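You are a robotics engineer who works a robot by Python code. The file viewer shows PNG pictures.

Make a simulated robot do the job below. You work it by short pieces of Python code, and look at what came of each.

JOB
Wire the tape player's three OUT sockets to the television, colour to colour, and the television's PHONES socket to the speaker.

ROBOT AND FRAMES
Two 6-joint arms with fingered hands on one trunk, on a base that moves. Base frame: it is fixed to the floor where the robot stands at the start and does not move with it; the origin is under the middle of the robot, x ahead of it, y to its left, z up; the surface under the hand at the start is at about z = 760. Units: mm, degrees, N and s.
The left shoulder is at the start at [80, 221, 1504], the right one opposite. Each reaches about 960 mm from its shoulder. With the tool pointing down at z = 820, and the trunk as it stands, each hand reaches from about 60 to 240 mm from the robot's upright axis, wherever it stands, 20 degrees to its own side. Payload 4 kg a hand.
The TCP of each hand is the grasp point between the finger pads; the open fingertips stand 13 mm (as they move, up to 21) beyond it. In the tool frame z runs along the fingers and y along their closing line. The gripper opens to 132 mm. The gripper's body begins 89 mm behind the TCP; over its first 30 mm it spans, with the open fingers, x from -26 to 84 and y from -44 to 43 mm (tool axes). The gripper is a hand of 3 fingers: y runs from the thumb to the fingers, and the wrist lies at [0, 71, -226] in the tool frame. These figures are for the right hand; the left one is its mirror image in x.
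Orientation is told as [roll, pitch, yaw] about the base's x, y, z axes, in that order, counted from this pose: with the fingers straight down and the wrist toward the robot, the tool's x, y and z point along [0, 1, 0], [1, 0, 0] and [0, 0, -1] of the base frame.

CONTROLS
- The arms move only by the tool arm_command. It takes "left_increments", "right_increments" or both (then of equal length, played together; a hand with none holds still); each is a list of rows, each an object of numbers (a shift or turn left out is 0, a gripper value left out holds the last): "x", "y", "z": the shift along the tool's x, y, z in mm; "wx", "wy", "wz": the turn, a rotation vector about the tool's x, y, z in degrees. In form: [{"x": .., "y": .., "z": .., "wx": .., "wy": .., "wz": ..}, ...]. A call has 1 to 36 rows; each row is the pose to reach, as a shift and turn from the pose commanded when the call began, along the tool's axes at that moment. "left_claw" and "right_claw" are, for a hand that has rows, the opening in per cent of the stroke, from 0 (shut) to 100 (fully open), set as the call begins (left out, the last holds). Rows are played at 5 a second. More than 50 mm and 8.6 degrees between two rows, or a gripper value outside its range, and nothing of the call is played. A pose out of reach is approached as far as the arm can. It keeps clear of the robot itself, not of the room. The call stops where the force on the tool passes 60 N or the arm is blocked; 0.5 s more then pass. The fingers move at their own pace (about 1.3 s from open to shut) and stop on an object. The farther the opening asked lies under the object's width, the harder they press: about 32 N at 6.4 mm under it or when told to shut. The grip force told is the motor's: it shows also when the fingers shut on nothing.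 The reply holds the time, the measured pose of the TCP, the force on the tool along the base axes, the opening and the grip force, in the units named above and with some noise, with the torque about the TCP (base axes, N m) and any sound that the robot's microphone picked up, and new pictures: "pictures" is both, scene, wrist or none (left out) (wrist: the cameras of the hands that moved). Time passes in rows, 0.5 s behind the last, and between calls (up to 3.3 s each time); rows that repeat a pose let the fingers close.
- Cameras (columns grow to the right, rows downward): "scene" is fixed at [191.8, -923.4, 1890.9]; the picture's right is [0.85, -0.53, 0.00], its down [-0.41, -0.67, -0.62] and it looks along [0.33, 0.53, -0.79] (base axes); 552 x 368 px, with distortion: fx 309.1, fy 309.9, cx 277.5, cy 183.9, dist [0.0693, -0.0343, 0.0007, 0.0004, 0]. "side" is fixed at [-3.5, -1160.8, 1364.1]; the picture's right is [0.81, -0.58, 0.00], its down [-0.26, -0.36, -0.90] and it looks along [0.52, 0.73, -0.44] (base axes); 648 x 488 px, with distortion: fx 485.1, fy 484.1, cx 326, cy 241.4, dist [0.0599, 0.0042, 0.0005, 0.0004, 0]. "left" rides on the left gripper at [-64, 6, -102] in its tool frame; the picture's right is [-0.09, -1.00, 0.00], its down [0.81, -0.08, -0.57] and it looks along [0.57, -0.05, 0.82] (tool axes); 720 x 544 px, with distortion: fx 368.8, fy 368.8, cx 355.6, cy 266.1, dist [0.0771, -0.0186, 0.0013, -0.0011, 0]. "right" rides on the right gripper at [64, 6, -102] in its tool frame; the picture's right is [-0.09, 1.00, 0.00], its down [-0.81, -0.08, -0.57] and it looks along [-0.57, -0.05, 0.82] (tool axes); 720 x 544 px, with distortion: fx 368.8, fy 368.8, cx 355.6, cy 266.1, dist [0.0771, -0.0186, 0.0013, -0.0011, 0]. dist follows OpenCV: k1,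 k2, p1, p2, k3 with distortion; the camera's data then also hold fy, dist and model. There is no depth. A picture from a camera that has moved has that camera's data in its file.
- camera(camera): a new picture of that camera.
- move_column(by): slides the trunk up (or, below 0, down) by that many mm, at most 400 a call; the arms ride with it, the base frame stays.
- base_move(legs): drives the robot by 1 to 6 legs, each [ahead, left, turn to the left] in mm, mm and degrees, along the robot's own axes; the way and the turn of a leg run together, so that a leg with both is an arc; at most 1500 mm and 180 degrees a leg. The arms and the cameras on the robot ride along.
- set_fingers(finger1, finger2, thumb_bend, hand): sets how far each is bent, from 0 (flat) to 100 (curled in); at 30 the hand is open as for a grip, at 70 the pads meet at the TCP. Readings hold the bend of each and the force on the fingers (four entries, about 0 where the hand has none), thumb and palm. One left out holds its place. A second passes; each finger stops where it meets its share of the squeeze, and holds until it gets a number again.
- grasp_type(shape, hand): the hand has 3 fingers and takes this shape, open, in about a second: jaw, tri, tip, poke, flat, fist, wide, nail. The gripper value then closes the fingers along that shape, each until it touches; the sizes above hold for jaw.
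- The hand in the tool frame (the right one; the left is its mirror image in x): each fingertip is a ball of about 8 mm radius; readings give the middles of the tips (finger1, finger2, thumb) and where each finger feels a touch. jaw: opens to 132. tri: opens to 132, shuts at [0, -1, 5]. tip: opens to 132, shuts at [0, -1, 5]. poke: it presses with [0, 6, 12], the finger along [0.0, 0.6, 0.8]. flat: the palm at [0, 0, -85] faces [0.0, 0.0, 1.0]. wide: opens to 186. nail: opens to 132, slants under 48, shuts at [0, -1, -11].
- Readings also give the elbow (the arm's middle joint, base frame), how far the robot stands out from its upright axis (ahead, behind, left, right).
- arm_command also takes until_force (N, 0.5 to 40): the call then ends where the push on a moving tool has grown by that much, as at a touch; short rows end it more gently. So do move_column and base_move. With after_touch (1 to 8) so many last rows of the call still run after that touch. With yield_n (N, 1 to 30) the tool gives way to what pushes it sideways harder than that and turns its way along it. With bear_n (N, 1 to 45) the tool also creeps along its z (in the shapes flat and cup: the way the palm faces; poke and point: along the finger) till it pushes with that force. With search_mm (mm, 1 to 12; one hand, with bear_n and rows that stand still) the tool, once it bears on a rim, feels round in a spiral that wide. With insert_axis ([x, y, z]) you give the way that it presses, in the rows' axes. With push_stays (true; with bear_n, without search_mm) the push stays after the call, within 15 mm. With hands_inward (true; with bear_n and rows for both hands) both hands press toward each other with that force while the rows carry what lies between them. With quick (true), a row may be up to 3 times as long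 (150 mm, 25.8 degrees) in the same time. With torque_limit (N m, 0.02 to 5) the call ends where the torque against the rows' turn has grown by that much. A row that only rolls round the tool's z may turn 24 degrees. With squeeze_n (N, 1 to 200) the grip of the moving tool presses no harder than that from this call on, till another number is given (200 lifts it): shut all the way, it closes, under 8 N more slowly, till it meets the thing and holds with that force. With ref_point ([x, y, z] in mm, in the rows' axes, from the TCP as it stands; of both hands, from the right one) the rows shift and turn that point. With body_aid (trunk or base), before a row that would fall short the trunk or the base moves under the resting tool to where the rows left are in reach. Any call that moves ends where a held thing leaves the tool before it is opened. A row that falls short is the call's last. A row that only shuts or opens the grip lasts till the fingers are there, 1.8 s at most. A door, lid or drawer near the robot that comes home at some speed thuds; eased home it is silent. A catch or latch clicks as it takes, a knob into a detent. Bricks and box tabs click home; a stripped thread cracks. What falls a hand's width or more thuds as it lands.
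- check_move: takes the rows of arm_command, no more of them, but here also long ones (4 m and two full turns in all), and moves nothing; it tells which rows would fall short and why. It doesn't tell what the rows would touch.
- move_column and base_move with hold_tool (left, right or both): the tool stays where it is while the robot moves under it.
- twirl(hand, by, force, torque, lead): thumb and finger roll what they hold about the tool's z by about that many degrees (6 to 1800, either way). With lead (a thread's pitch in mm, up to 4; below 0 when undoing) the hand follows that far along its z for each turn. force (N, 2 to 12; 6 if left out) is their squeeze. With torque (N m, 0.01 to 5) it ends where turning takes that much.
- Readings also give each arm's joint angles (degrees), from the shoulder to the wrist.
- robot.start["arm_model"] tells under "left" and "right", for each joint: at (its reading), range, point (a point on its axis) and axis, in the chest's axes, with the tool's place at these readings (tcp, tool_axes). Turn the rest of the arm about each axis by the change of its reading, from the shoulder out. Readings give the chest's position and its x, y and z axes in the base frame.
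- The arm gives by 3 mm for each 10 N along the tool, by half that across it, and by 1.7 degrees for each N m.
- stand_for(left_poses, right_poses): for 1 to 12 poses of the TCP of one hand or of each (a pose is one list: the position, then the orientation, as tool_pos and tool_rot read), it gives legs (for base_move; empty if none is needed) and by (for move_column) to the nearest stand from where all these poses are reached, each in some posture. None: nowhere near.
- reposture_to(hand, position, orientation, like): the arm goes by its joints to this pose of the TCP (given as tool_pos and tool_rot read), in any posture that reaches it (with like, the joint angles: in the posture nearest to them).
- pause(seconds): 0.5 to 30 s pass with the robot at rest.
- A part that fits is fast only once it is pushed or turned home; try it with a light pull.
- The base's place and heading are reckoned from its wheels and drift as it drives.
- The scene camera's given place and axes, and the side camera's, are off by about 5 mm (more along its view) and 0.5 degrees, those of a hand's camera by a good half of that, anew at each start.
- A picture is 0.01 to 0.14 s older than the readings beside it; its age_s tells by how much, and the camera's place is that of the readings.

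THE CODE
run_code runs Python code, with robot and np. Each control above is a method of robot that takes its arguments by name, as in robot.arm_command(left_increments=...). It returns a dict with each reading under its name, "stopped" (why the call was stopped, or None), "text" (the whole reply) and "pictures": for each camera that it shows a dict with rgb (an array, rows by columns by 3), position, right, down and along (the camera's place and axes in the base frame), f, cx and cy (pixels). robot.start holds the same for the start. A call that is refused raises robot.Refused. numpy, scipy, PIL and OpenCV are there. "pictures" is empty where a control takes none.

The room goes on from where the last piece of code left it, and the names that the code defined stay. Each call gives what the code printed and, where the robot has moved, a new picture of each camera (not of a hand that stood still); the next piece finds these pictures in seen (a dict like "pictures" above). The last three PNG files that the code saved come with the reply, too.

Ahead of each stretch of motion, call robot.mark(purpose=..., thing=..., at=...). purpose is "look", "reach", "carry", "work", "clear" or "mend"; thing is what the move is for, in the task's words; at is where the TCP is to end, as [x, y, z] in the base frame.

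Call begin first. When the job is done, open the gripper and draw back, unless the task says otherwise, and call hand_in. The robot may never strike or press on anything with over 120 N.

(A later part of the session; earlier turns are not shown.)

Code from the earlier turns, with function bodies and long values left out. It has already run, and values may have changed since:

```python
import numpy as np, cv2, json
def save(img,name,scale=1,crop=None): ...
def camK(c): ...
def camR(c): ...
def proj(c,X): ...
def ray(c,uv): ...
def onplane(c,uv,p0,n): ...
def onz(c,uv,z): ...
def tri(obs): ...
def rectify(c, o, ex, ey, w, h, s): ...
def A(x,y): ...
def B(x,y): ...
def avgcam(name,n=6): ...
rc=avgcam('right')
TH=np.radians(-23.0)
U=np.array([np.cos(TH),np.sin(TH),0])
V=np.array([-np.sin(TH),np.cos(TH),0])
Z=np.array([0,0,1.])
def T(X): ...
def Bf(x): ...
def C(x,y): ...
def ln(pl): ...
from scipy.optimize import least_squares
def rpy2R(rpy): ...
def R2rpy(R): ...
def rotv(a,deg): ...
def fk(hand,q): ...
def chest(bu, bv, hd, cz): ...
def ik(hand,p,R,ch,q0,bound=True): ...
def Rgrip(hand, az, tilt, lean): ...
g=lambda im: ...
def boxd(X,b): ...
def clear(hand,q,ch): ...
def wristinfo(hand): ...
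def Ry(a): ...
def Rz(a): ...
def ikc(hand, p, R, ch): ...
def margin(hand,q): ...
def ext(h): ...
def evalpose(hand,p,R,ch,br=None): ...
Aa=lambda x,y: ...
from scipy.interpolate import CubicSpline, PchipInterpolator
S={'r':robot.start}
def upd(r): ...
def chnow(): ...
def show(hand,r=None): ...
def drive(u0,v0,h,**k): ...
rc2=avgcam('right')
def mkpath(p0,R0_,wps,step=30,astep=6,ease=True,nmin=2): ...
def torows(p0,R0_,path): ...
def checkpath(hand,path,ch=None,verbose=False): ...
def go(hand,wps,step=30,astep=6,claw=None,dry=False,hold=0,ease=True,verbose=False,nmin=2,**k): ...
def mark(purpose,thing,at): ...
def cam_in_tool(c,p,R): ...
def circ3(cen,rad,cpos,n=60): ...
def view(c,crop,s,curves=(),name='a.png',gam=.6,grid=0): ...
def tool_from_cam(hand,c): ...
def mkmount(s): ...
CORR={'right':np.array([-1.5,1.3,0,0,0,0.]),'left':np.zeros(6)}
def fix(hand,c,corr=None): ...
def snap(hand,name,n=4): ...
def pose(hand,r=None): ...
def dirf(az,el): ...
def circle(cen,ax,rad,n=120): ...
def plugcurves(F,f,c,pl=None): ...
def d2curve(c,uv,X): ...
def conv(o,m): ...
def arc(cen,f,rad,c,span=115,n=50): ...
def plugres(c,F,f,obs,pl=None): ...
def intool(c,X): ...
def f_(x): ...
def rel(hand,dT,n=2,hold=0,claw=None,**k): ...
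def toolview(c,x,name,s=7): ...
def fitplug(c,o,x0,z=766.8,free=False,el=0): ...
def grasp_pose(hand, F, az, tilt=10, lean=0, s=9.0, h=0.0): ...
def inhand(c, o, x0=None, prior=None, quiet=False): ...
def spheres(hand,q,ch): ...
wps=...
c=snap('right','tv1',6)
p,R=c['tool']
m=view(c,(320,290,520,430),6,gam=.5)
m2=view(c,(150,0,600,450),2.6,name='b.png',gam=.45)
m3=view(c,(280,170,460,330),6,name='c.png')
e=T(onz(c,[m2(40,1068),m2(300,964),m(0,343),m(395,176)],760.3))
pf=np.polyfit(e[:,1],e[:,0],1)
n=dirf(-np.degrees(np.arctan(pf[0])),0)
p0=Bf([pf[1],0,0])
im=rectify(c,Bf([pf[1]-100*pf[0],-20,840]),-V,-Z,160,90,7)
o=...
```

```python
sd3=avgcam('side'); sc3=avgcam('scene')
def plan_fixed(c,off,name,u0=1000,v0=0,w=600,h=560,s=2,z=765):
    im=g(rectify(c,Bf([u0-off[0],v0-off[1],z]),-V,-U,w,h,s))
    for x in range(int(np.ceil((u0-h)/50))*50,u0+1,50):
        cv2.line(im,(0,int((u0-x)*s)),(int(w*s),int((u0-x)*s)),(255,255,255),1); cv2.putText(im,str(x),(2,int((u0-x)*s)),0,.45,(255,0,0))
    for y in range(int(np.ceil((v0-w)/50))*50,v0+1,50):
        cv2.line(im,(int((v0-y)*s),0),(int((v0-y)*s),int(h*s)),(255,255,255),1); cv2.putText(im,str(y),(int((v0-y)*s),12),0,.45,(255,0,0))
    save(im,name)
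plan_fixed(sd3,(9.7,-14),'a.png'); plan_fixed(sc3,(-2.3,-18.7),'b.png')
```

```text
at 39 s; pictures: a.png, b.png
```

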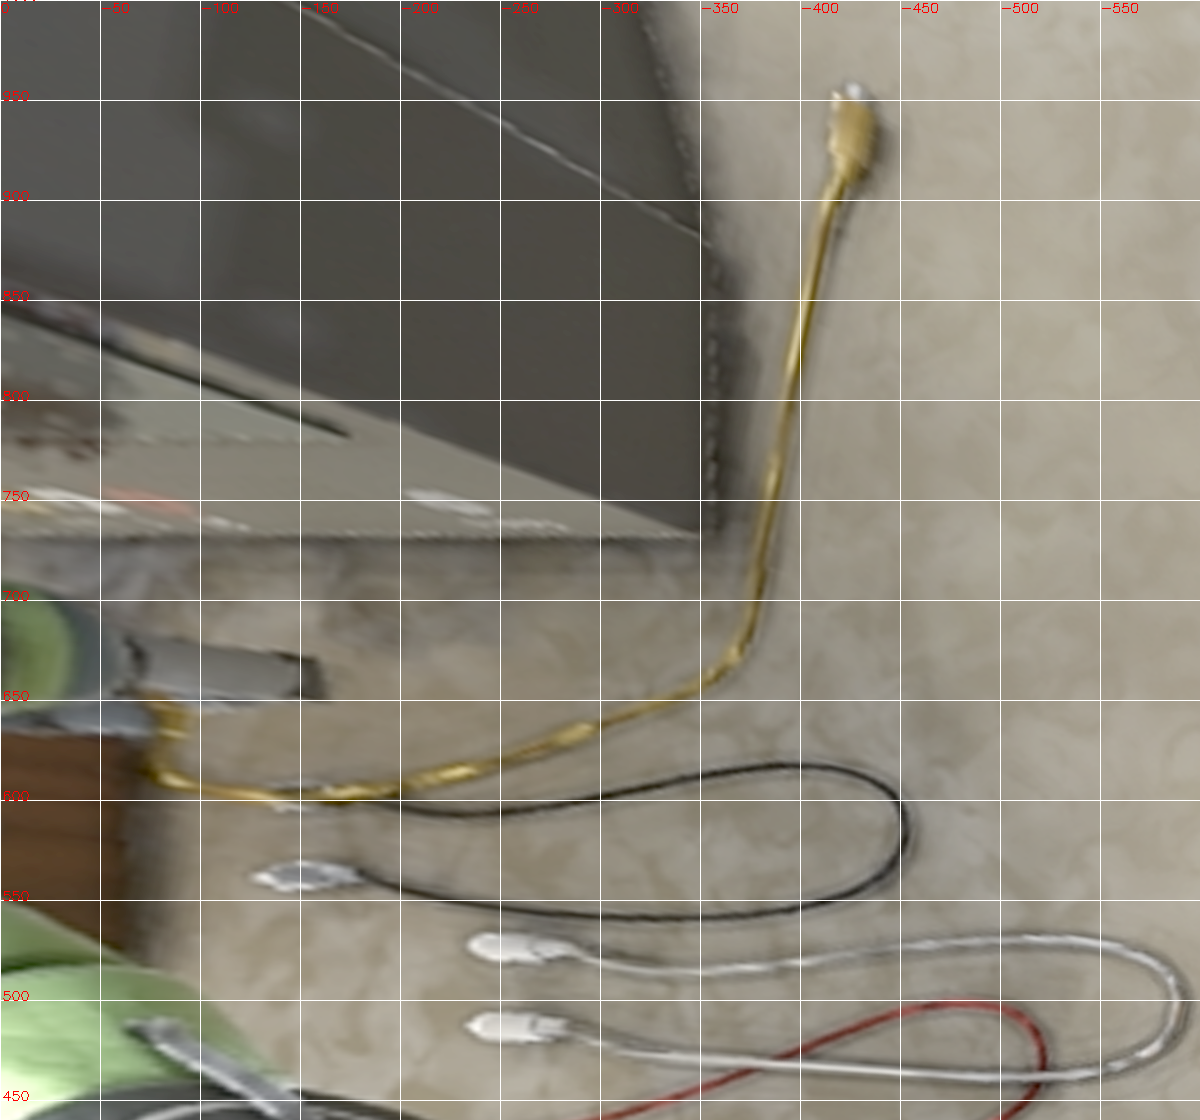

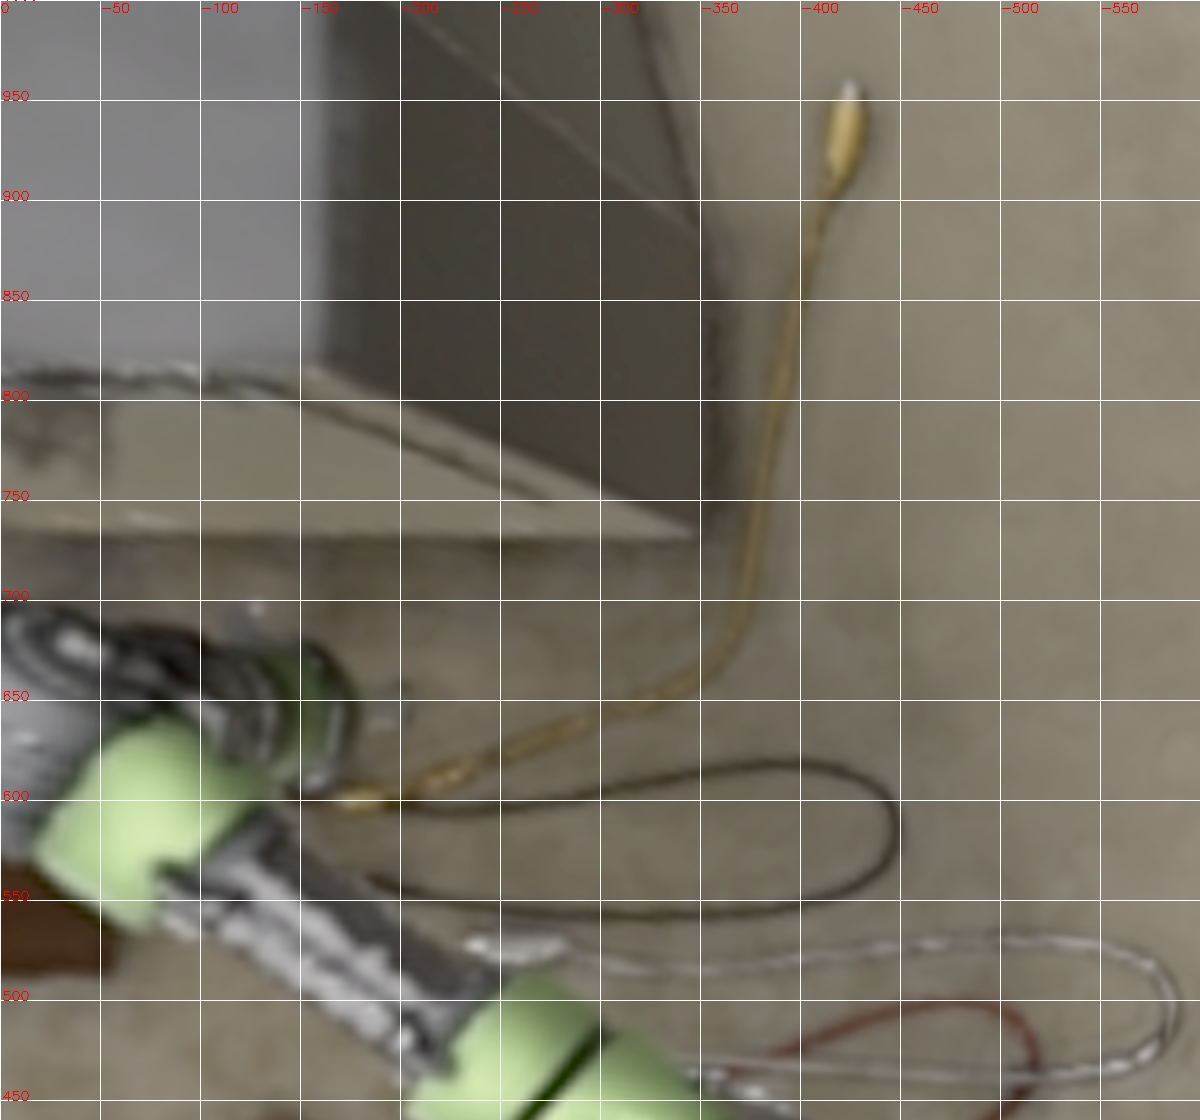

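```python
OFF=np.zeros(3)
BOX={'tv':([731,-354,760],[885,4,1106]),'tvback':([885,-340,760],[1110,-10,1090]),'spk':([508,-48,760],[690,102,996]),'tape':([765,80,760],[1050,440,840]),'table':([360,-820,700],[1120,500,760])}
wps=[([640,-280,865],Rgrip('right',3,10,18)),([660,-460,850],Rgrip('right',0,10,8)),([685,-565,775],Rgrip('right',0,9,3))]
go('right',wps,step=30,astep=5,dry=True,verbose=True)
def table(hand,poses,ch):
    out=[]
    for nm,p_,R_ in poses:
        s,D=ikc(hand,Bf(p_),R_,ch)
        if not s: print('  ',nm,'out',round(D)); continue
        q=max(s,key=lambda q:margin(hand,q)); print('  ',nm,q,'m %.0f D %.0f'%(margin(hand,q),D),clear(hand,q,(ch[0]-Bf(OFF),ch[1])))
Lp=[('y2',*grasp_pose('left',[950,-424],-8,10,-3)),('corner',[680,-450,860],Rgrip('left',-5,10,0)),('front',[640,-250,850],Rgrip('left',-7,10,25)),('pre',[700,-62,797],Rgrip('left',-7,9,42)),('in',[713,-62,797],Rgrip('left',-7,9,42)),
    ('y1a',*grasp_pose('left',[700,-565],0,10,-3)),('y1b',*grasp_pose('left',[650,-560],-50,10,-3)),('y1c',*grasp_pose('left',[650,-560],-95,10,-3))]
for h,v0,cz in ((-45,-523,1300),(-45,-450,1300),(-56,-450,1330),(-35,-523,1250)):
    print(h,v0,cz); table('left',Lp,chest(50,v0,h,cz))
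```

```text
0 [ 642.4 -162.8  814.8] [   7.8   20.2    0.    86.9  -15.3 -110.1  -48.2] 573 (49.9, 'table', 'thumbdip')
1 [ 640.7 -187.2  831.2] [   8.7   18.6    0.    92.3  -17.6 -114.7  -50.3] 552 (67.8, 'table', 'thumbdip')
2 [ 639.6 -211.9  845.6] [   9.8   17.2    0.    97.   -20.1 -118.6  -52.7] 532 (74.1, 'tv', 'dip')
3 [ 639.1 -237.   856.8] [  11.    15.8    0.   101.1  -22.8 -121.8  -55.4] 515 (74.3, 'tv', 'dip')
4 [ 639.4 -262.5  863.6] [  12.4   14.3    0.   104.4  -25.5 -124.   -58.2] 500 (73.8, 'tv', 'dip')
5 [ 640.4 -288.3  865. ] [  14.1   12.7    0.   106.9  -27.9 -125.   -61. ] 489 (72.6, 'tv', 'dip')
6 [ 642.1 -315.4  864.3] [  16.3   10.9    0.   109.2  -29.8 -125.2  -64.1] 478 (70.7, 'tv', 'dip')
7 [ 644.3 -343.4  862.9] [  18.8    9.1    0.   111.2  -31.7 -125.   -67.3] 468 (68.3, 'tv', 'dip')
8 [ 647.1 -371.7  860.9] [  21.5    7.5    0.   112.9  -33.5 -124.4  -70.5] 460 (65.3, 'tv', 'dip')
9 [ 650.4 -399.8  858.2] [  24.4    6.     0.   114.2  -35.1 -123.3  -73.7] 454 (63.1, 'tv', 'dip')
10 [ 654.2 -426.9  855. ] [  27.3    4.7    0.   115.   -36.6 -121.9  -76.6] 450 (63.8, 'tv', 'knuckle')
11 [ 658.6 -452.5  851.2] [  30.1    3.7    0.   115.4  -37.9 -120.3  -79.1] 448 (70.4, 'tv', 'knuckle')
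12 [ 663.3 -476.4  845.5] [  33.1    2.9    0.   115.2  -38.6 -118.1  -81.5] 449 (81.9, 'tv', 'knuckle')
13 [ 668.1 -499.4  833.8] [  36.1    2.     0.   114.1  -38.8 -115.   -83.2] 455 (80.2, 'table', 'dip')
14 [ 673.2 -521.5  817.5] [  39.     1.1    0.   112.   -38.8 -111.3  -84.1] 464 (63.3, 'table', 'dip')
15 [ 678.6 -542.7  798.1] [  41.7    0.5    0.   109.3  -38.8 -107.2  -84.6] 478 (43.3, 'table', 'dip')
16 [ 682.9 -558.   782.4] [  43.7    0.3    0.   106.7  -38.9 -104.   -84.7] 489 (27.1, 'table', 'dip')
17 [ 685. -565.  775.] [  44.6    0.2    0.   105.4  -39.  -102.5  -84.7] 495 (19.4, 'table', 'dip')
path n 18 margin -10.2 Dmax 573 clear (19.4, 'table', 'dip') maxdq 5.4 end q [  44.6    0.2    0.   105.4  -39.  -102.5  -84.7]
-45 -523 1300
   y2 [ 39.9  44.9   0.   38.3 -38.2 -75.2 -81.6] m 36 D 702 (3.8, 'table', 'dip')
   corner [  30.5    6.1    0.   116.   -45.3 -112.3  -98.5] m 3 D 445 (50.6, 'tv', 'thumbknuckle')
   front [  48.2   -7.     0.   119.7  -60.5  -83.7 -108.4] m 27 D 427 (76.2, 'table', 'dip')
   pre [ 68.    4.8   0.   88.9 -78.1 -54.1 -93.3] m 39 D 565 (-7.6, 'spk', 'thumbknuckle')
   in [ 67.3   6.7   0.   86.6 -78.5 -54.7 -92.6] m 40 D 574 (3.0, 'tv', 'dip')
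   y1a [  16.8    8.5    0.    96.   -39.7 -111.1  -70.5] m 4 D 537 (4.2, 'table', 'dip')
   y1b [  21.4   -6.4    0.   112.8  -29.2  -81.4 -114.6] m 34 D 460 (4.2, 'table', 'dip')
   y1c [  32.1   -5.     0.   111.4    3.   -68.3 -168.3] m 4 D 467 (4.1, 'table', 'dip')
-45 -450 1300
   y2 [ 33.4  49.    0.   30.5 -39.1 -76.3 -74. ] m 28 D 712 (3.9, 'table', 'dip')
   corner [  20.6    9.5    0.   111.6  -47.5 -117.7  -91.3] m -3 D 466 (50.6, 'tv', 'thumbknuckle')
   front [  35.3   -6.3    0.   119.   -65.6  -94.3 -103.1] m 21 D 430 (76.4, 'table', 'dip')
   pre [ 58.1   1.3   0.   93.  -79.6 -63.9 -91.8] m 49 D 549 (-7.6, 'spk', 'thumbknuckle')
   in [ 57.7   3.3   0.   90.7 -79.8 -64.2 -91.3] m 49 D 558 (3.1, 'tv', 'dip')
   y1a [   9.    14.4    0.    88.1  -38.5 -114.3  -62.8] m 1 D 568 (4.2, 'table', 'dip')
   y1b [  11.    -1.1    0.   107.3  -33.1  -86.4 -105.9] m 29 D 487 (4.3, 'table', 'dip')
   y1c [  20.9   -1.5    0.   107.7   -4.5  -68.2 -156.8] m 15 D 485 (4.2, 'table', 'dip')
-56 -450 1330
   y2 [ 47.9  43.4   0.   35.8 -39.  -74.  -76.7] m 34 D 706 (3.6, 'table', 'dip')
   corner [  36.4    3.3    0.   113.9  -45.2 -112.   -91.4] m 3 D 455 (50.9, 'tv', 'thumbknuckle')
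   front [  53.5  -10.6    0.   117.9  -63.1  -85.9 -101.2] m 29 D 436 (76.1, 'table', 'dip')
   pre [ 75.7   1.1   0.   88.2 -81.6 -56.6 -87.3] m 31 D 568 (-7.8, 'spk', 'thumbknuckle')
   in [ 75.1   3.    0.   86.  -81.8 -57.2 -86.9] m 32 D 577 (3.3, 'tv', 'dip')
   y1a [  23.2    8.3    0.    91.2  -38.2 -110.   -63.4] m 5 D 556 (4.1, 'table', 'dip')
   y1b [  26.5   -7.1    0.   108.5  -31.9  -80.  -107. ] m 35 D 481 (4.2, 'table', 'dip')
   y1c [  37.3   -6.6    0.   108.    -0.9  -63.1 -162.3] m 10 D 483 (4.1, 'table', 'dip')
-35 -523 1250
   y2 [ 27.1  50.1   0.   36.8 -37.9 -79.9 -81.7] m 35 D 704 (4.0, 'table', 'dip')
   corner [  16.6   14.     0.   114.9  -49.  -119.2 -101.7] m -4 D 451 (50.4, 'tv', 'thumbknuckle')
   front [  32.2   -1.     0.   122.3  -63.1  -92.5 -113.5] m 23 D 413 (76.2, 'tv', 'dip')
   pre [  52.6    6.2    0.    95.5  -74.7  -61.3 -101. ] m 52 D 539 (-7.4, 'spk', 'thumbknuckle')
   in [  52.     8.1    0.    93.1  -75.1  -61.6 -100.3] m 53 D 549 (2.8, 'tv', 'dip')
   y1a [   4.3   15.3    0.    95.3  -41.4 -117.3  -72.9] m -2 D 539 (4.3, 'table', 'dip')
   y1b [   7.8    0.6    0.   114.   -30.4  -90.2 -115.8] m 25 D 455 (4.3, 'table', 'dip')
   y1c [  17.6    1.3    0.   113.2   -0.   -76.3 -163.7] m 8 D 459 (4.3, 'table', 'dip')
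at 39 s; pictures: none, as the robot has not moved
```

```python
wps=[([642,-280,830],Rgrip('right',16,10,27)),([655,-440,835],Rgrip('right',22,10,16)),([680,-555,773],Rgrip('right',20,9,3))]
go('right',wps,step=30,astep=5,dry=True)
p0,R0_=pose('right'); w=checkpath('right',mkpath(p0,R0_,[(Bf(p),R) for p,R in wps],30,5))
if w[0]>1:
    mark('mend','yellow plug: lay it down for the left hand',[680,-555,762])
    r=go('right',wps,step=30,astep=5)
    r=rel('right',[0,0,-16],n=6,until_force=3)
```

```text
path n 17 margin 4.0 Dmax 573 clear (17.5, 'table', 'dip') maxdq 5.2 end q [  44.7   -3.4    0.   109.   -35.3  -90.6 -100.2]
path n 17 margin 4.0 Dmax 573 clear (17.5, 'table', 'dip') maxdq 5.2 end q [  44.7   -3.4    0.   109.   -35.3  -90.6 -100.2]
path n 17 margin 4.0 Dmax 573 clear (17.5, 'table', 'dip') maxdq 5.2 end q [  44.7   -3.4    0.   109.   -35.3  -90.6 -100.2]
t 42.4 stop: None | T pos [ 682.5 -554.7  775.3] F(T) [-0.5 -0.6  0.4] M [-0.0, 0.01, -0.03] open 6.1 grip 14.1
   q [45.1, -3.4, 0.0, 109.6, -35.0, -90.8, -101.0] tips [[12.2, 10.9, -10.6], [-11.6, 10.7, -11.1], [-0.3, -11.0, -13.5]] ff [6.6, 6.3, 0.0, 0.0, 11.9, 0.0] bend [73.0, 74.0, 56.0]
   > right_touch: [[7.7, 6.3, -5.5], [-6.8, 5.0, -4.3], [-0.2, -5.7, -9.5]]
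   > right joints allow a turn about the tool's z of: [40.0, -60.0]
t 44.5 stop: stopped in row 6 (right hand): the force on the tool changed by as much as was asked; the commanded pose now lies on the row's line, as far along as the tool got | T pos [ 680.9 -555.4  760.6] F(T) [0.1 0.4 0.7] M [-0.01, 0.01, 0.02] open 6.1 grip 16.6
   q [44.9, -4.0, 0.0, 107.7, -35.1, -88.9, -99.5] tips [[12.2, 10.9, -10.6], [-11.6, 10.7, -11.1], [-0.3, -11.0, -13.5]] ff [8.1, 7.0, 0.0, 0.0, 14.4, 0.1] bend [73.0, 74.0, 56.0]
   > right_touch: [[8.0, 6.1, -5.3], [-7.1, 5.1, -3.7], [0.8, -6.1, -10.0]]
   > right joints allow a turn about the tool's z of: [40.0, -60.0]
   > stopped in row 6 (right hand): the force on the tool changed by as much as was asked; the commanded pose now lies on the row's line, as far along as the tool got
at 44 s; pictures: scene, right, side
```

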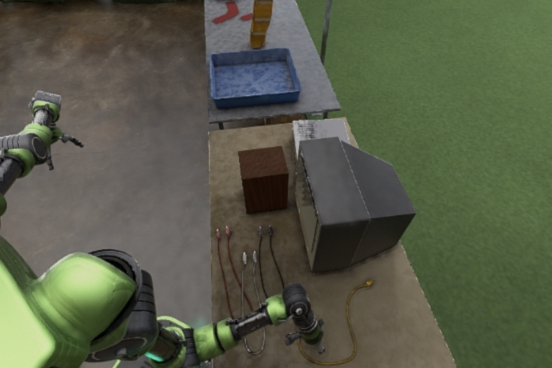

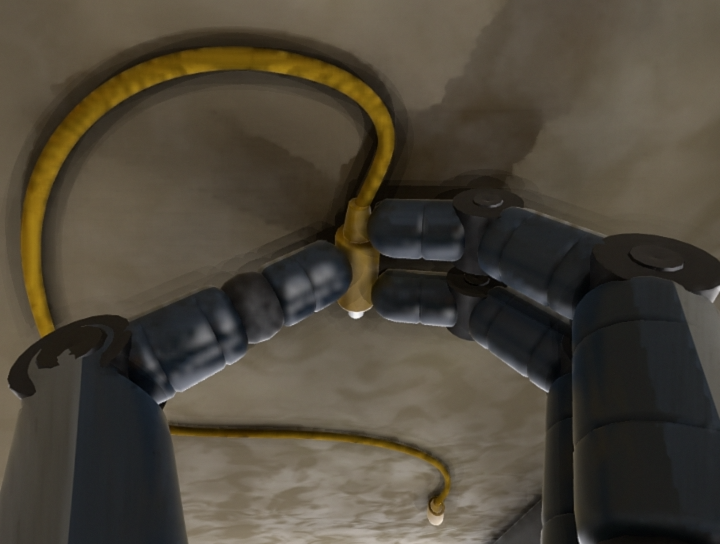

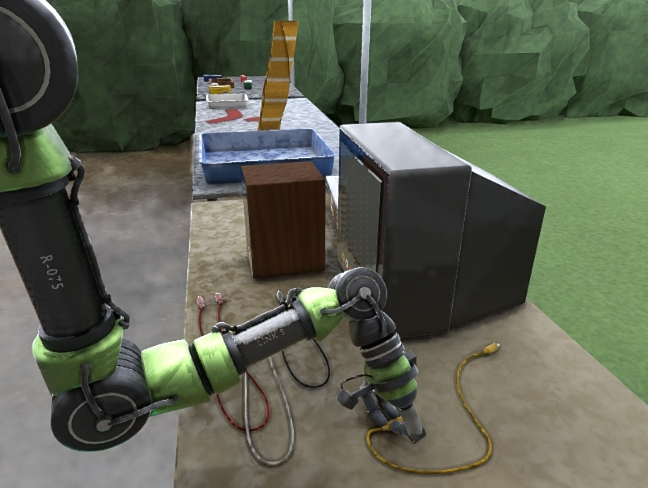

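```python
c2=fix('right',rc2); c1=fix('right',rc)
print('wall foot',T(onz(c2,[(305,385),(367,354),(0,165),(100,240)],0)))
a=T(onz(c1,[(503,362)],300))[0]; b=T(onz(c2,[(290,330)],300))[0]
pa,pb=T(c1['position'])+[-4,-19,0],T(c2['position']); da,db=(a+[-4,-19,0]-pa)[:2],(b-pb)[:2]
t=np.linalg.solve(np.c_[da,-db],(pb-pa)[:2]); print('pole',pa[:2]+da*t[0])
chA=chest(50,-523,-45,1319)
cands=[('%d %d %d az%d'%(u,v,z,az),[u,v,z],Rgrip('left',az,10,0)) for (u,v) in ((580,-480),(600,-560)) for z in (830,870) for az in (-20,-35,-50)]
table('left',cands,chA)
print(T(pose('left')[0]),S['r']['left_joint angles'])
```

```text
wall foot [[ 1907.2 -1612.9     0. ]
 [ 1927.4 -1234.      0. ]
 [  497.5 -1576.7     0. ]
 [  829.8 -1601.7     0. ]]
pole [1148.5 -810.8]
   580 -480 830 az-20 [  21.5  -12.6    0.   126.9  -42.  -103.   -96.9] m 12 D 389 (72.8, 'table', 'dip')
   580 -480 830 az-35 [  24.   -15.4    0.   129.2  -36.5  -92.5 -109. ] m 18 D 377 (72.8, 'table', 'dip')
   580 -480 830 az-50 [  27.6  -17.5    0.   130.9  -28.4  -82.9 -123.2] m 16 D 368 (72.8, 'table', 'dip')
   580 -480 870 az-20 [  21.5  -10.     0.   131.8  -43.4 -108.5 -102.2] m 7 D 363 (112.8, 'table', 'dip')
   580 -480 870 az-35 [  24.   -12.8    0.   134.3  -36.9  -98.6 -113.6] m 13 D 350 (112.9, 'table', 'dip')
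   580 -480 870 az-50 [  27.6  -15.     0.   136.   -28.2  -89.7 -126.9] m 11 D 340 (112.9, 'table', 'dip')
   600 -560 830 az-20 [  10.4   -3.9    0.   118.6  -44.5 -110.2  -89.5] m 5 D 432 (72.9, 'table', 'dip')
   600 -560 830 az-35 [  11.8   -6.8    0.   121.5  -40.6 -100.1 -100.9] m 15 D 417 (72.9, 'table', 'dip')
   600 -560 830 az-50 [  14.3   -9.3    0.   123.9  -34.4  -90.3 -113.4] m 23 D 405 (72.9, 'table', 'dip')
   600 -560 870 az-20 [  10.4   -1.4    0.   123.2  -46.6 -115.1  -95. ] m -0 D 409 (112.9, 'table', 'dip')
   600 -560 870 az-35 [  11.8   -4.3    0.   126.2  -41.7 -105.5 -105.7] m 9 D 393 (112.9, 'table', 'dip')
   600 -560 870 az-50 [  14.3   -6.8    0.   128.7  -34.7  -96.4 -117.6] m 18 D 380 (112.9, 'table', 'dip')
[-220.1  291.5  900.1] [41.7, 64.2, 0.0, 21.4, -28.1, -114.9, -46.9]
at 44 s; pictures: none, as the robot has not moved
```

```python
def rechest(p_,R_,chfrom,chto):
    # a pose given (table coords) for the chest at chfrom, carried with the chest to chto
    M=chto[1]@chfrom[1].T; return T(chto[0]+M@(Bf(p_)-chfrom[0])),M@R_
def go2(lw,rw,step=30,astep=6,lclaw=None,rclaw=None,dry=False,**k):
    out={}; paths={}
    for h,w in (('left',lw),('right',rw)):
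        p0,R0_=pose(h); paths[h]=(p0,R0_,mkpath(p0,R0_,[(Bf(p),R) for p,R in w],step,astep)); checkpath(h,paths[h][2])
    if dry: return
    n=max(len(v[2]) for v in paths.values())
    for h,(p0,R0_,pa) in paths.items(): out[h+'_increments']=torows(p0,R0_,pa+[pa[-1]]*(n-len(pa)))
    if lclaw is not None: out['left_claw']=lclaw
    if rclaw is not None: out['right_claw']=rclaw
    r=upd(robot.arm_command(**out,**k)); show('left'); show('right'); return r
chA=chest(50,-523,-45,1319)
pl_,Rl_=rechest([590,-500,840],Rgrip('left',-35,10,0),chA,chnow())
pr_,Rr_=pose('right'); pr_=T(pr_)
go2([(pl_,Rl_)],[(pr_+[-5,0,40],Rr_),(pr_+[-25,0,85],Rr_)],dry=True)
mark('clear','yellow plug',pr_+[-25,0,85])
r=rel('right',[0,0,0],n=1,claw=17)
r=upd(robot.grasp_type(shape='nail',hand='left'))
r=go2([(pl_,Rl_)],[(pr_+[-5,0,40],Rr_),(pr_+[-25,0,85],Rr_)],lclaw=17)
```

```text
path n 16 margin -8.4 Dmax 707 clear (386.1, 'table', 'knuckle') maxdq 16.0 end q [  20.9  -12.1    0.   128.2  -37.7  -96.  -108.2]
path n 5 margin 13.3 Dmax 476 clear (19.7, 'table', 'dip') maxdq 4.1 end q [  43.7   -3.8    0.   122.6  -36.5 -101.7 -107.3]
t 45.6 stop: None | T pos [ 680.8 -555.4  760.5] F(T) [-0.2  0.1  0.1] M [0.03, -0.01, 0.02] open 21.8 grip 0.1
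   q [44.9, -3.9, 0.0, 107.7, -35.1, -88.9, -99.5] tips [[12.1, 19.5, -10.0], [-12.1, 19.1, -11.1], [0.0, -20.4, -12.4]] ff [0.0, 0.0, 0.0, 0.0, 0.2, 0.0] bend [69.0, 69.0, 48.0]
   > left_mean force: [0.05, -0.03, 0.08]
   > right_mean force: [-0.21, -0.2, 0.57]
   > right joints allow a turn about the tool's z of: [40.0, -60.0]
path n 16 margin -8.4 Dmax 707 clear (386.1, 'table', 'knuckle') maxdq 15.9 end q [  20.9  -12.1    0.   128.2  -37.7  -96.  -108.2]
path n 5 margin 13.3 Dmax 476 clear (19.7, 'table', 'dip') maxdq 4.1 end q [  43.7   -3.8    0.   122.5  -36.5 -101.7 -107.3]
t 47.7 stop: None | T pos [-218.9  291.5  897.8] F(T) [ 0.   0.  -0.7] M [0.04, -0.02, -0.03] open 67.9 grip 0.1
   q [41.6, 63.4, 0.0, 22.9, -28.5, -115.4, -47.7] tips [[-12.1, 40.6, 1.3], [12.5, 41.3, 1.5], [-0.4, -43.4, 3.0]] ff [0.0, 0.0, 0.0, 0.0, 0.0, 0.0] bend [50.0, 50.0, 48.0]
   > left hand out of reach, approached as far as the arm can: row 1 (row 1: joint 5 at its end (1 is at the shoulder); short by 11.0 mm and 2.0 degrees)
   > left joints allow a turn about the tool's z of: [120.0, 0.0]
   > right joints allow a turn about the tool's z of: [40.0, -60.0]
t 47.7 stop: None | T pos [ 681.1 -554.5  772.2] F(T) [-0.3  0.2 -0.6] M [0.01, 0.0, -0.02] open 21.9 grip 0.1
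   q [44.9, -3.8, 0.0, 109.5, -35.1, -90.6, -100.6] tips [[12.1, 19.5, -10.0], [-12.1, 19.1, -11.1], [0.0, -20.4, -12.4]] ff [0.0, 0.0, 0.0, 0.0, 0.1, 0.0] bend [68.0, 69.0, 48.0]
   > left hand out of reach, approached as far as the arm can: row 1 (row 1: joint 5 at its end (1 is at the shoulder); short by 11.0 mm and 2.0 degrees)
   > left joints allow a turn about the tool's z of: [120.0, 0.0]
   > right joints allow a turn about the tool's z of: [40.0, -60.0]
at 48 s; pictures: scene, right, left, side
```

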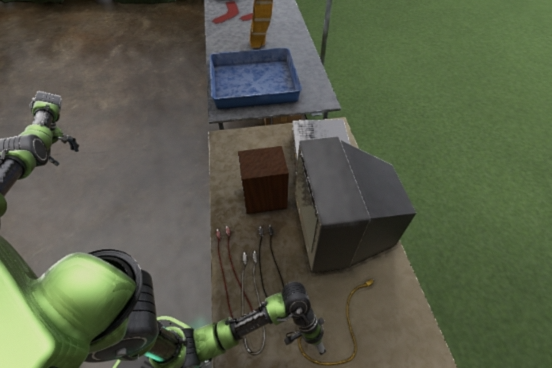

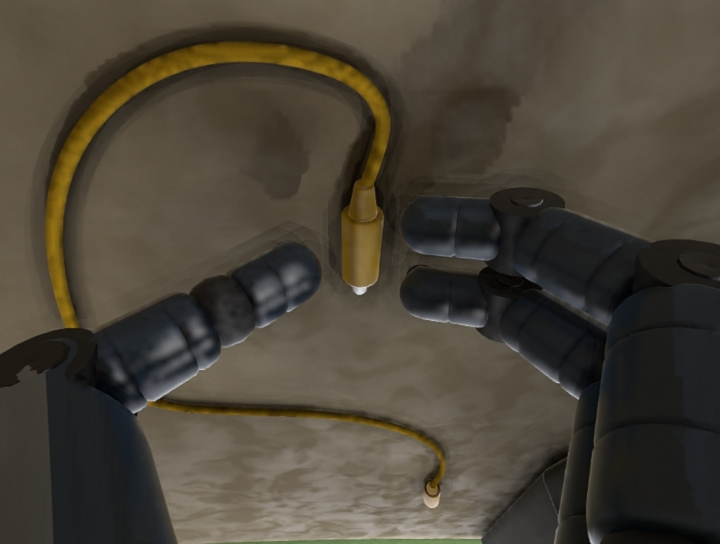

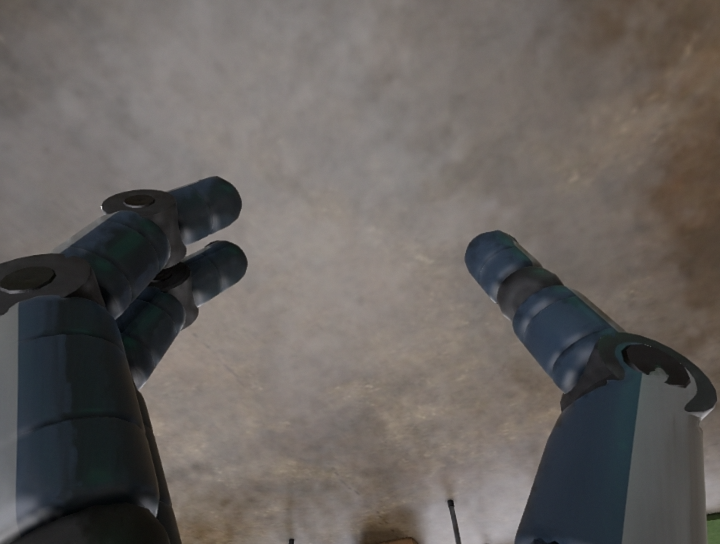

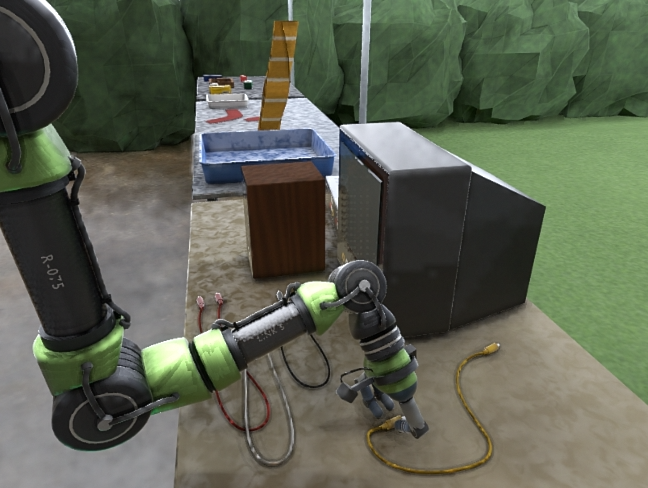

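```python
def jpath(hand,goals,step=35,astep=6.5):
    ch=chnow(); p0,R0_=pose(hand); qm=np.array(S['r'][hand+'_joint angles'])
    def sol(p,R,q):
        s,D=ikc(hand,p,R,ch)
        if not s: return None
        return min(s,key=lambda a:np.abs(a-q).sum())
    qs=[qm]
    for p_,R_ in goals: qs.append(sol(Bf(p_),R_,qs[-1]))
    qs=np.array(qs); sl=np.r_[0,np.cumsum(np.abs(np.diff(qs,axis=0)).max(1))]; f=PchipInterpolator(sl/sl[-1],qs)
    W=[]; a0,b0,_=fk(hand,qm); e0=p0-(ch[0]+ch[1]@a0)
    for t in np.linspace(0,1,25)[1:]:
        a,b,_=fk(hand,f(t)); W.append((T(ch[0]+ch[1]@a+e0*(1-t)),ch[1]@b))
    return W
_check=checkpath
def go(hand,wps,step=30,astep=6,claw=None,dry=False,hold=0,ease=True,verbose=False,nmin=2,minclear=-1e9,**k):
    p0,R0_=pose(hand); path=mkpath(p0,R0_,[(Bf(p),R) for p,R in wps],step,astep,ease,nmin)
    w=checkpath(hand,path,verbose=verbose)
    if dry: return w
    assert w[0]>-0.5 and w[1]<719 and w[2][0]>minclear,'path check failed'
    path+= [path[-1]]*hold
    assert len(path)<=36,len(path)
    kw={hand+'_increments':torows(p0,R0_,path)}
    if claw is not None: kw[hand+'_claw']=claw
    r=upd(robot.arm_command(**kw,**k)); show(hand); return r
W=jpath('left',[(pl_,Rl_)])
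w=go('left',W,step=35,astep=6.5,dry=True)
if w[0]>-1:
    r=go2(W,[(pr_+[-25,0,85],Rr_)],step=35,astep=6.5,lclaw=17)
    if r['stopped'] is None and np.linalg.norm(T(r['left_tool_pos'])-pl_)<15:
        mark('reach','yellow lead, second plug',[930,-421,762])
        x,y,hd=r['robot x, y, heading']
        r=upd(robot.base_move(legs=[[0,0,float(-45+np.degrees(TH)-hd)]])); show('left'); print(r['robot x, y, heading'],T(r['chest position']))
```

```text
path n 15 margin 1.4 Dmax 717 clear (376.7, 'table', 'knuckle') maxdq 9.0 end q [  20.9  -12.1    0.   128.2  -37.8  -95.8 -108.1]
path n 15 margin 1.4 Dmax 717 clear (376.7, 'table', 'knuckle') maxdq 9.0 end q [  20.9  -12.1    0.   128.2  -37.8  -95.8 -108.1]
path n 5 margin 13.3 Dmax 469 clear (27.9, 'table', 'dip') maxdq 3.9 end q [  43.7   -3.8    0.   122.6  -36.5 -101.7 -107.3]
t 53.0 stop: None | T pos [-74.9   3.6 837.3] F(T) [-0.3 -0.  -0.3] M [0.03, 0.01, -0.01] open 22.3 grip 0.0
   q [21.5, -12.5, 0.0, 128.4, -37.5, -95.4, -108.2] tips [[-11.6, 19.1, -10.5], [12.1, 19.4, -10.8], [0.2, -20.1, -12.7]] ff [0.0, 0.1, 0.1, 0.0, 0.0, 0.1] bend [69.0, 69.0, 48.0]
   > left joints allow a turn about the tool's z of: [60.0, -30.0]
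   > right joints allow a turn about the tool's z of: [20.0, -60.0]
t 53.0 stop: None | T pos [ 654.7 -555.2  846.1] F(T) [ 0.1 -0.6 -0.6] M [0.0, 0.0, -0.02] open 21.9 grip 0.0
   q [43.9, -4.5, 0.0, 123.1, -36.5, -101.4, -107.3] tips [[12.1, 19.5, -10.0], [-12.1, 19.1, -11.1], [0.0, -20.4, -12.4]] ff [0.1, 0.1, 0.1, 0.1, 0.0, 0.0] bend [68.0, 69.0, 48.0]
   > left joints allow a turn about the tool's z of: [60.0, -30.0]
   > right joints allow a turn about the tool's z of: [20.0, -60.0]
t 57.5 stop: None | T pos [ 593.1 -465.1  839. ] F(T) [ 1.2 -0.3 -0.2] M [-0.01, -0.01, 0.03] open 22.3 grip 0.0
   q [21.5, -12.5, 0.0, 128.3, -37.6, -95.4, -108.2] tips [[-11.6, 19.1, -10.5], [12.1, 19.4, -10.8], [0.2, -20.1, -12.7]] ff [0.1, 0.0, 0.0, 0.1, 0.0, 0.1] bend [69.0, 69.0, 48.0]
[-157.0, -501.2, -64.0] [  52.1 -526.8 1319.5]
at 58 s; pictures: scene, right, left, side
```

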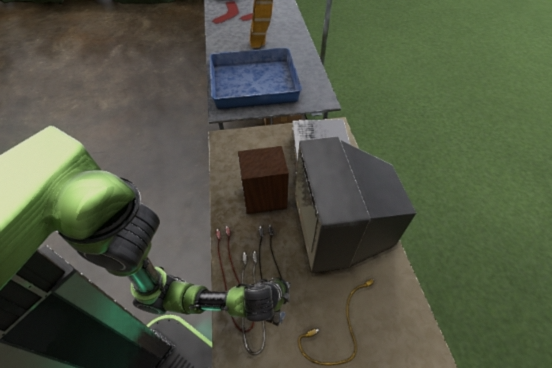

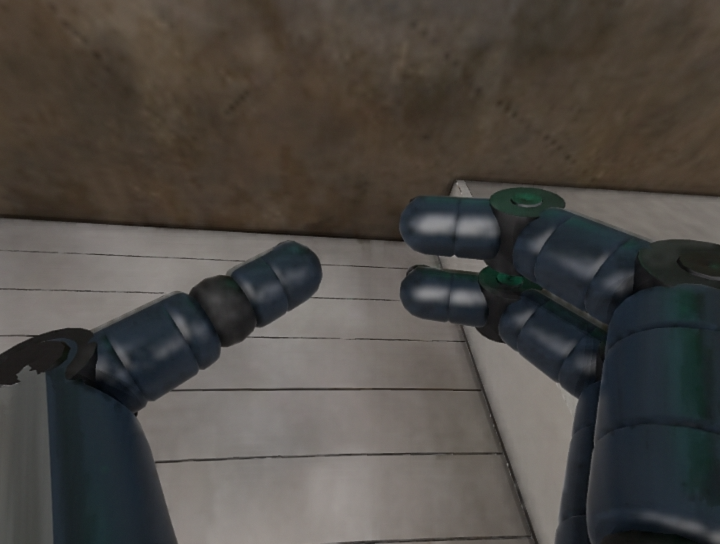

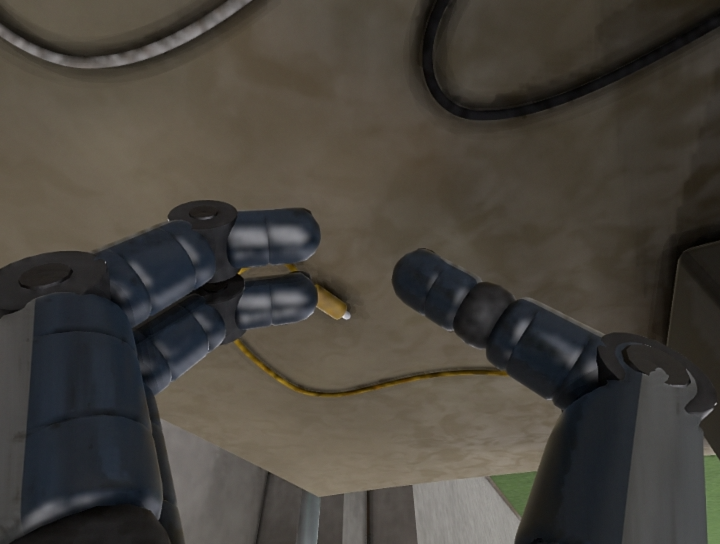

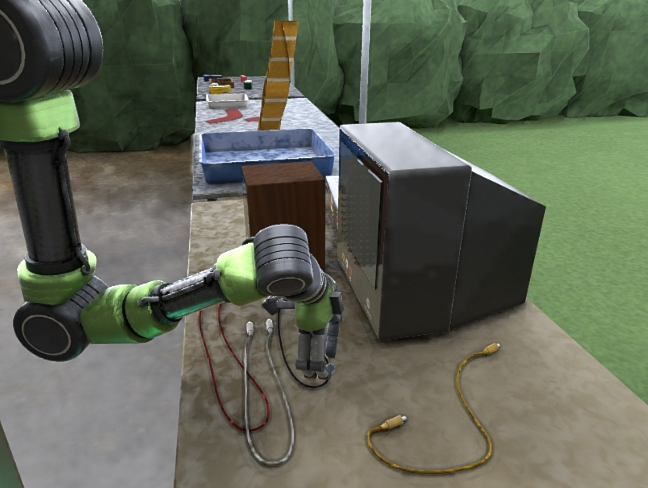

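```python
cl=snap('left','lcal',6); cr=snap('right','rcal',6)
view(cr,(0,170,720,420),2.5,name='a.png',gam=.5)
view(cl,(0,170,720,420),2.5,name='b.png',gam=.5)
print(S['r']['left_fingertips'],S['r']['right_fingertips'])
```

```text
[[-11.6, 19.1, -10.5], [12.1, 19.4, -10.8], [0.2, -20.1, -12.7]] [[12.1, 19.5, -10.0], [-12.1, 19.1, -11.1], [0.0, -20.4, -12.4]]
at 58 s; pictures: a.png, b.png
```

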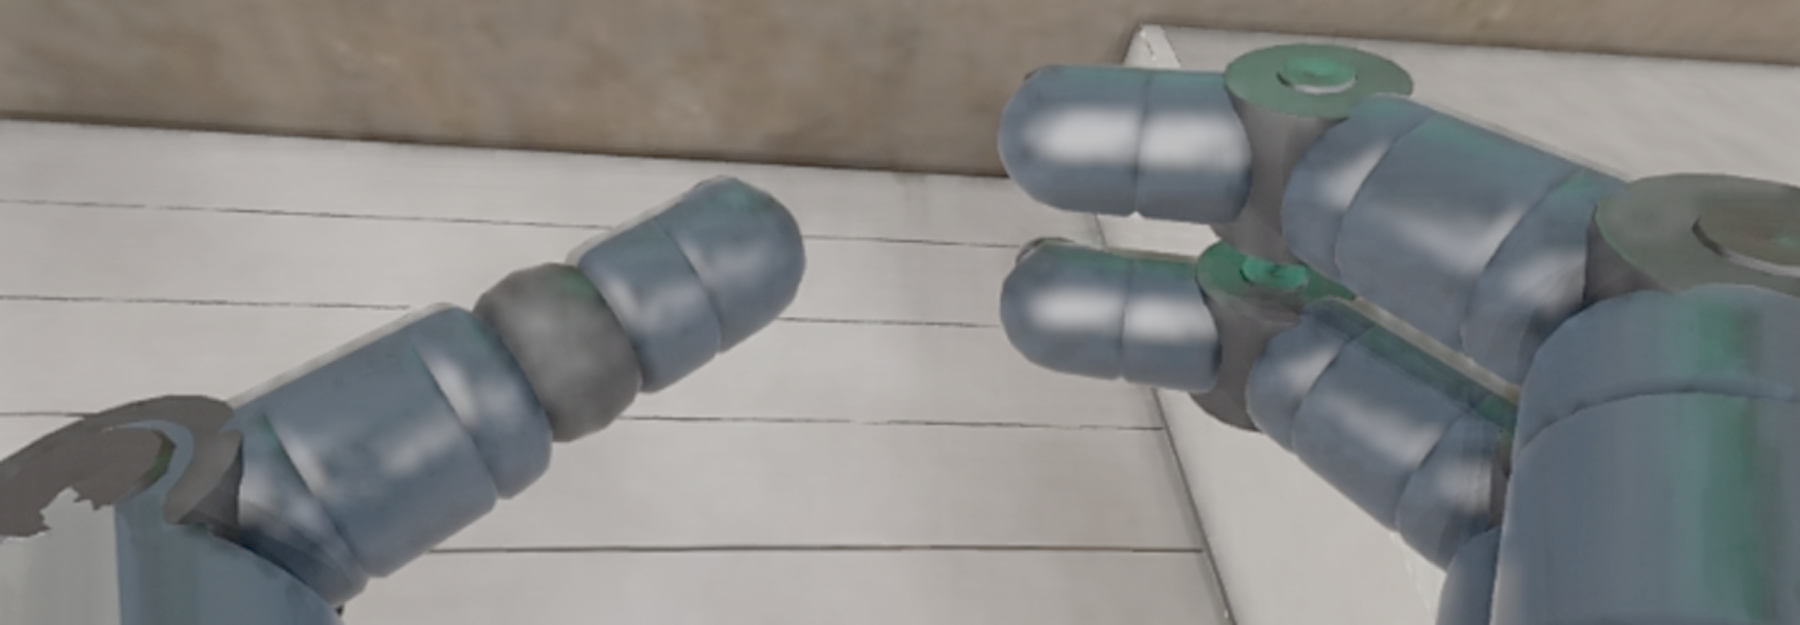

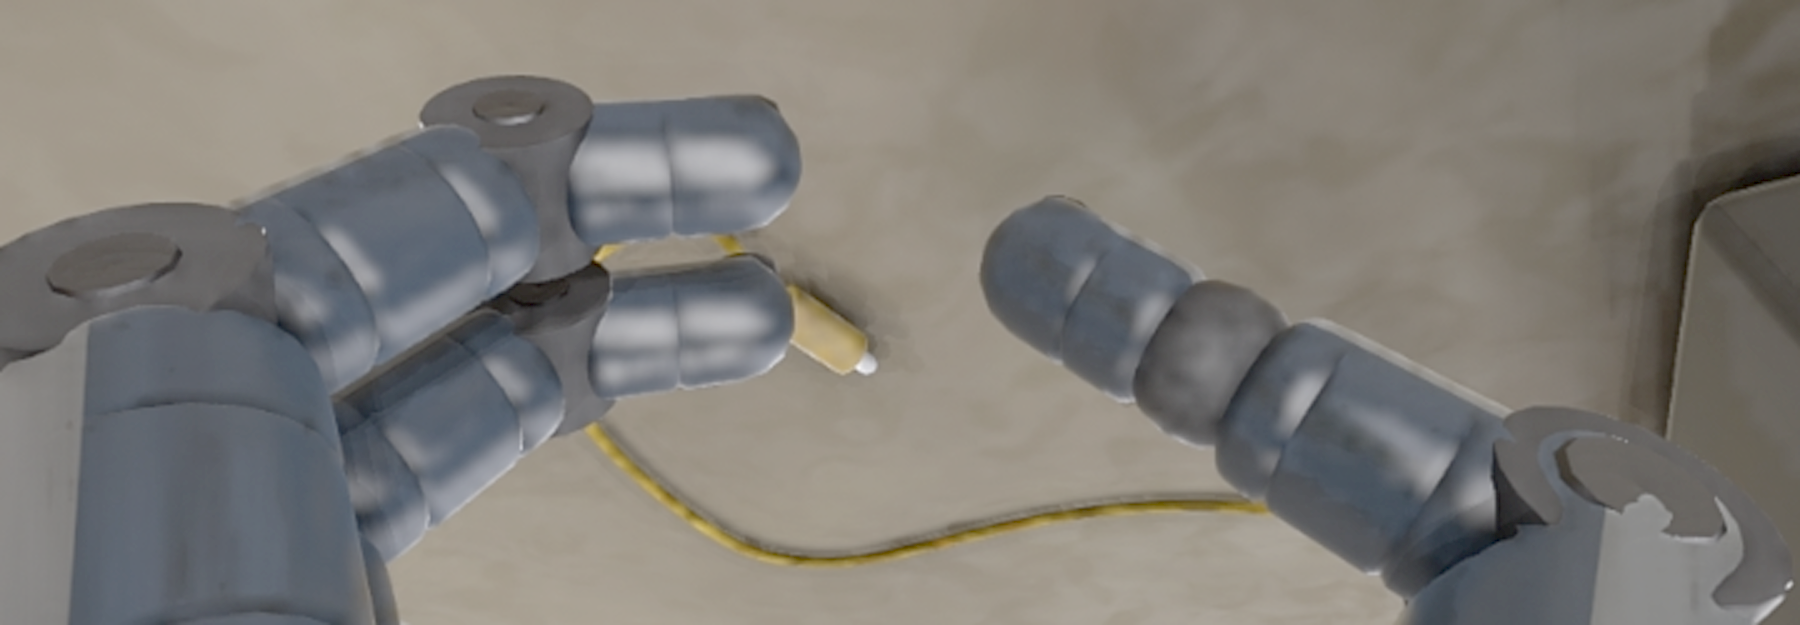

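```python
mm=lambda x,y:((x+.5)/2.5-.5,170+(y+.5)/2.5-.5)
cor=[((1318,73),(510,106),21),((1224,76),(594,104),20.5),((1413,86),(420,118),20.5),((1137,213),(673,235),5),((1147,69),(666,101),19),((1122,378),(681,388),-18.5),((1001,305),(795,318),-12),((998,135),(802,160),12),((805,258),(980,270),0),((720,351),(1061,361),-6),((497,497),(1266,502),-7),((368,577),(1383,573),-7),((75,489),(1645,494),11),((170,522),(1557,522),10),((1693,228),(181,252),23.5)]
pR,RR=cr['tool']; pL,RL=cl['tool']
X3=[]
for a,b,x in cor:
    X=onplane(cr,mm(*a),pR+RR[:,0]*x,RR[:,0])[0]; t=RR.T@(X-pR); X3.append(t*[-1,1,1])
X3=np.array(X3); uvL=np.array([mm(*b) for a,b,x in cor]); print(X3)
def fun(x): return np.r_[((proj(fix('left',cl,x),pL+X3@RL.T)-uvL)/.7).ravel(),x[:3]/[3,3,5],x[3:]/.45]
s=least_squares(fun,np.zeros(6)); print(np.round(s.x,2).tolist(),np.round(s.fun[:-6].reshape(-1,2)*.7,1).tolist())
CORR['left']=s.x
cl=fix('left',cl)
sd4=avgcam('side'); sc4=avgcam('scene')
plan_fixed(sd4,(9.7,-14),'a.png',v0=-200,w=500,h=500); plan_fixed(sc4,(-2.3,-18.7),'b.png',v0=-200,w=500,h=500); plan_fixed(cl,(0,0),'c.png',v0=-200,w=500,h=500)
```

```text
[[-21.   39.8 -20.6]
 [-20.5  32.1 -18.5]
 [-20.5  46.7 -23.8]
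 [ -5.   25.3 -17.6]
 [-19.   26.5 -12.4]
 [ 18.5  24.8 -17.9]
 [ 12.   11.3 -10.5]
 [-12.   11.5 -10.8]
 [  0.  -11.1 -14.2]
 [  6.  -20.9 -22.3]
 [  7.  -39.8 -39.7]
 [  7.  -48.4 -47.6]
 [-11.  -60.5 -51.5]
 [-10.  -52.2 -54.5]
 [-23.5  50.1 -50.7]]
[0.77, -0.38, -2.6, 0.36, -0.3, -0.19] [[-1.5, -0.7], [-0.8, 1.0], [0.1, -0.4], [-1.4, -1.2], [-1.6, -1.0], [-0.2, -0.7], [-0.2, -0.2], [-1.0, -0.4], [0.1, 1.8], [-0.4, 0.6], [0.3, -0.6], [0.6, 0.8], [0.4, -0.3], [0.4, 0.4], [2.9, 0.4]]
at 58 s; pictures: a.png, b.png, c.png
```

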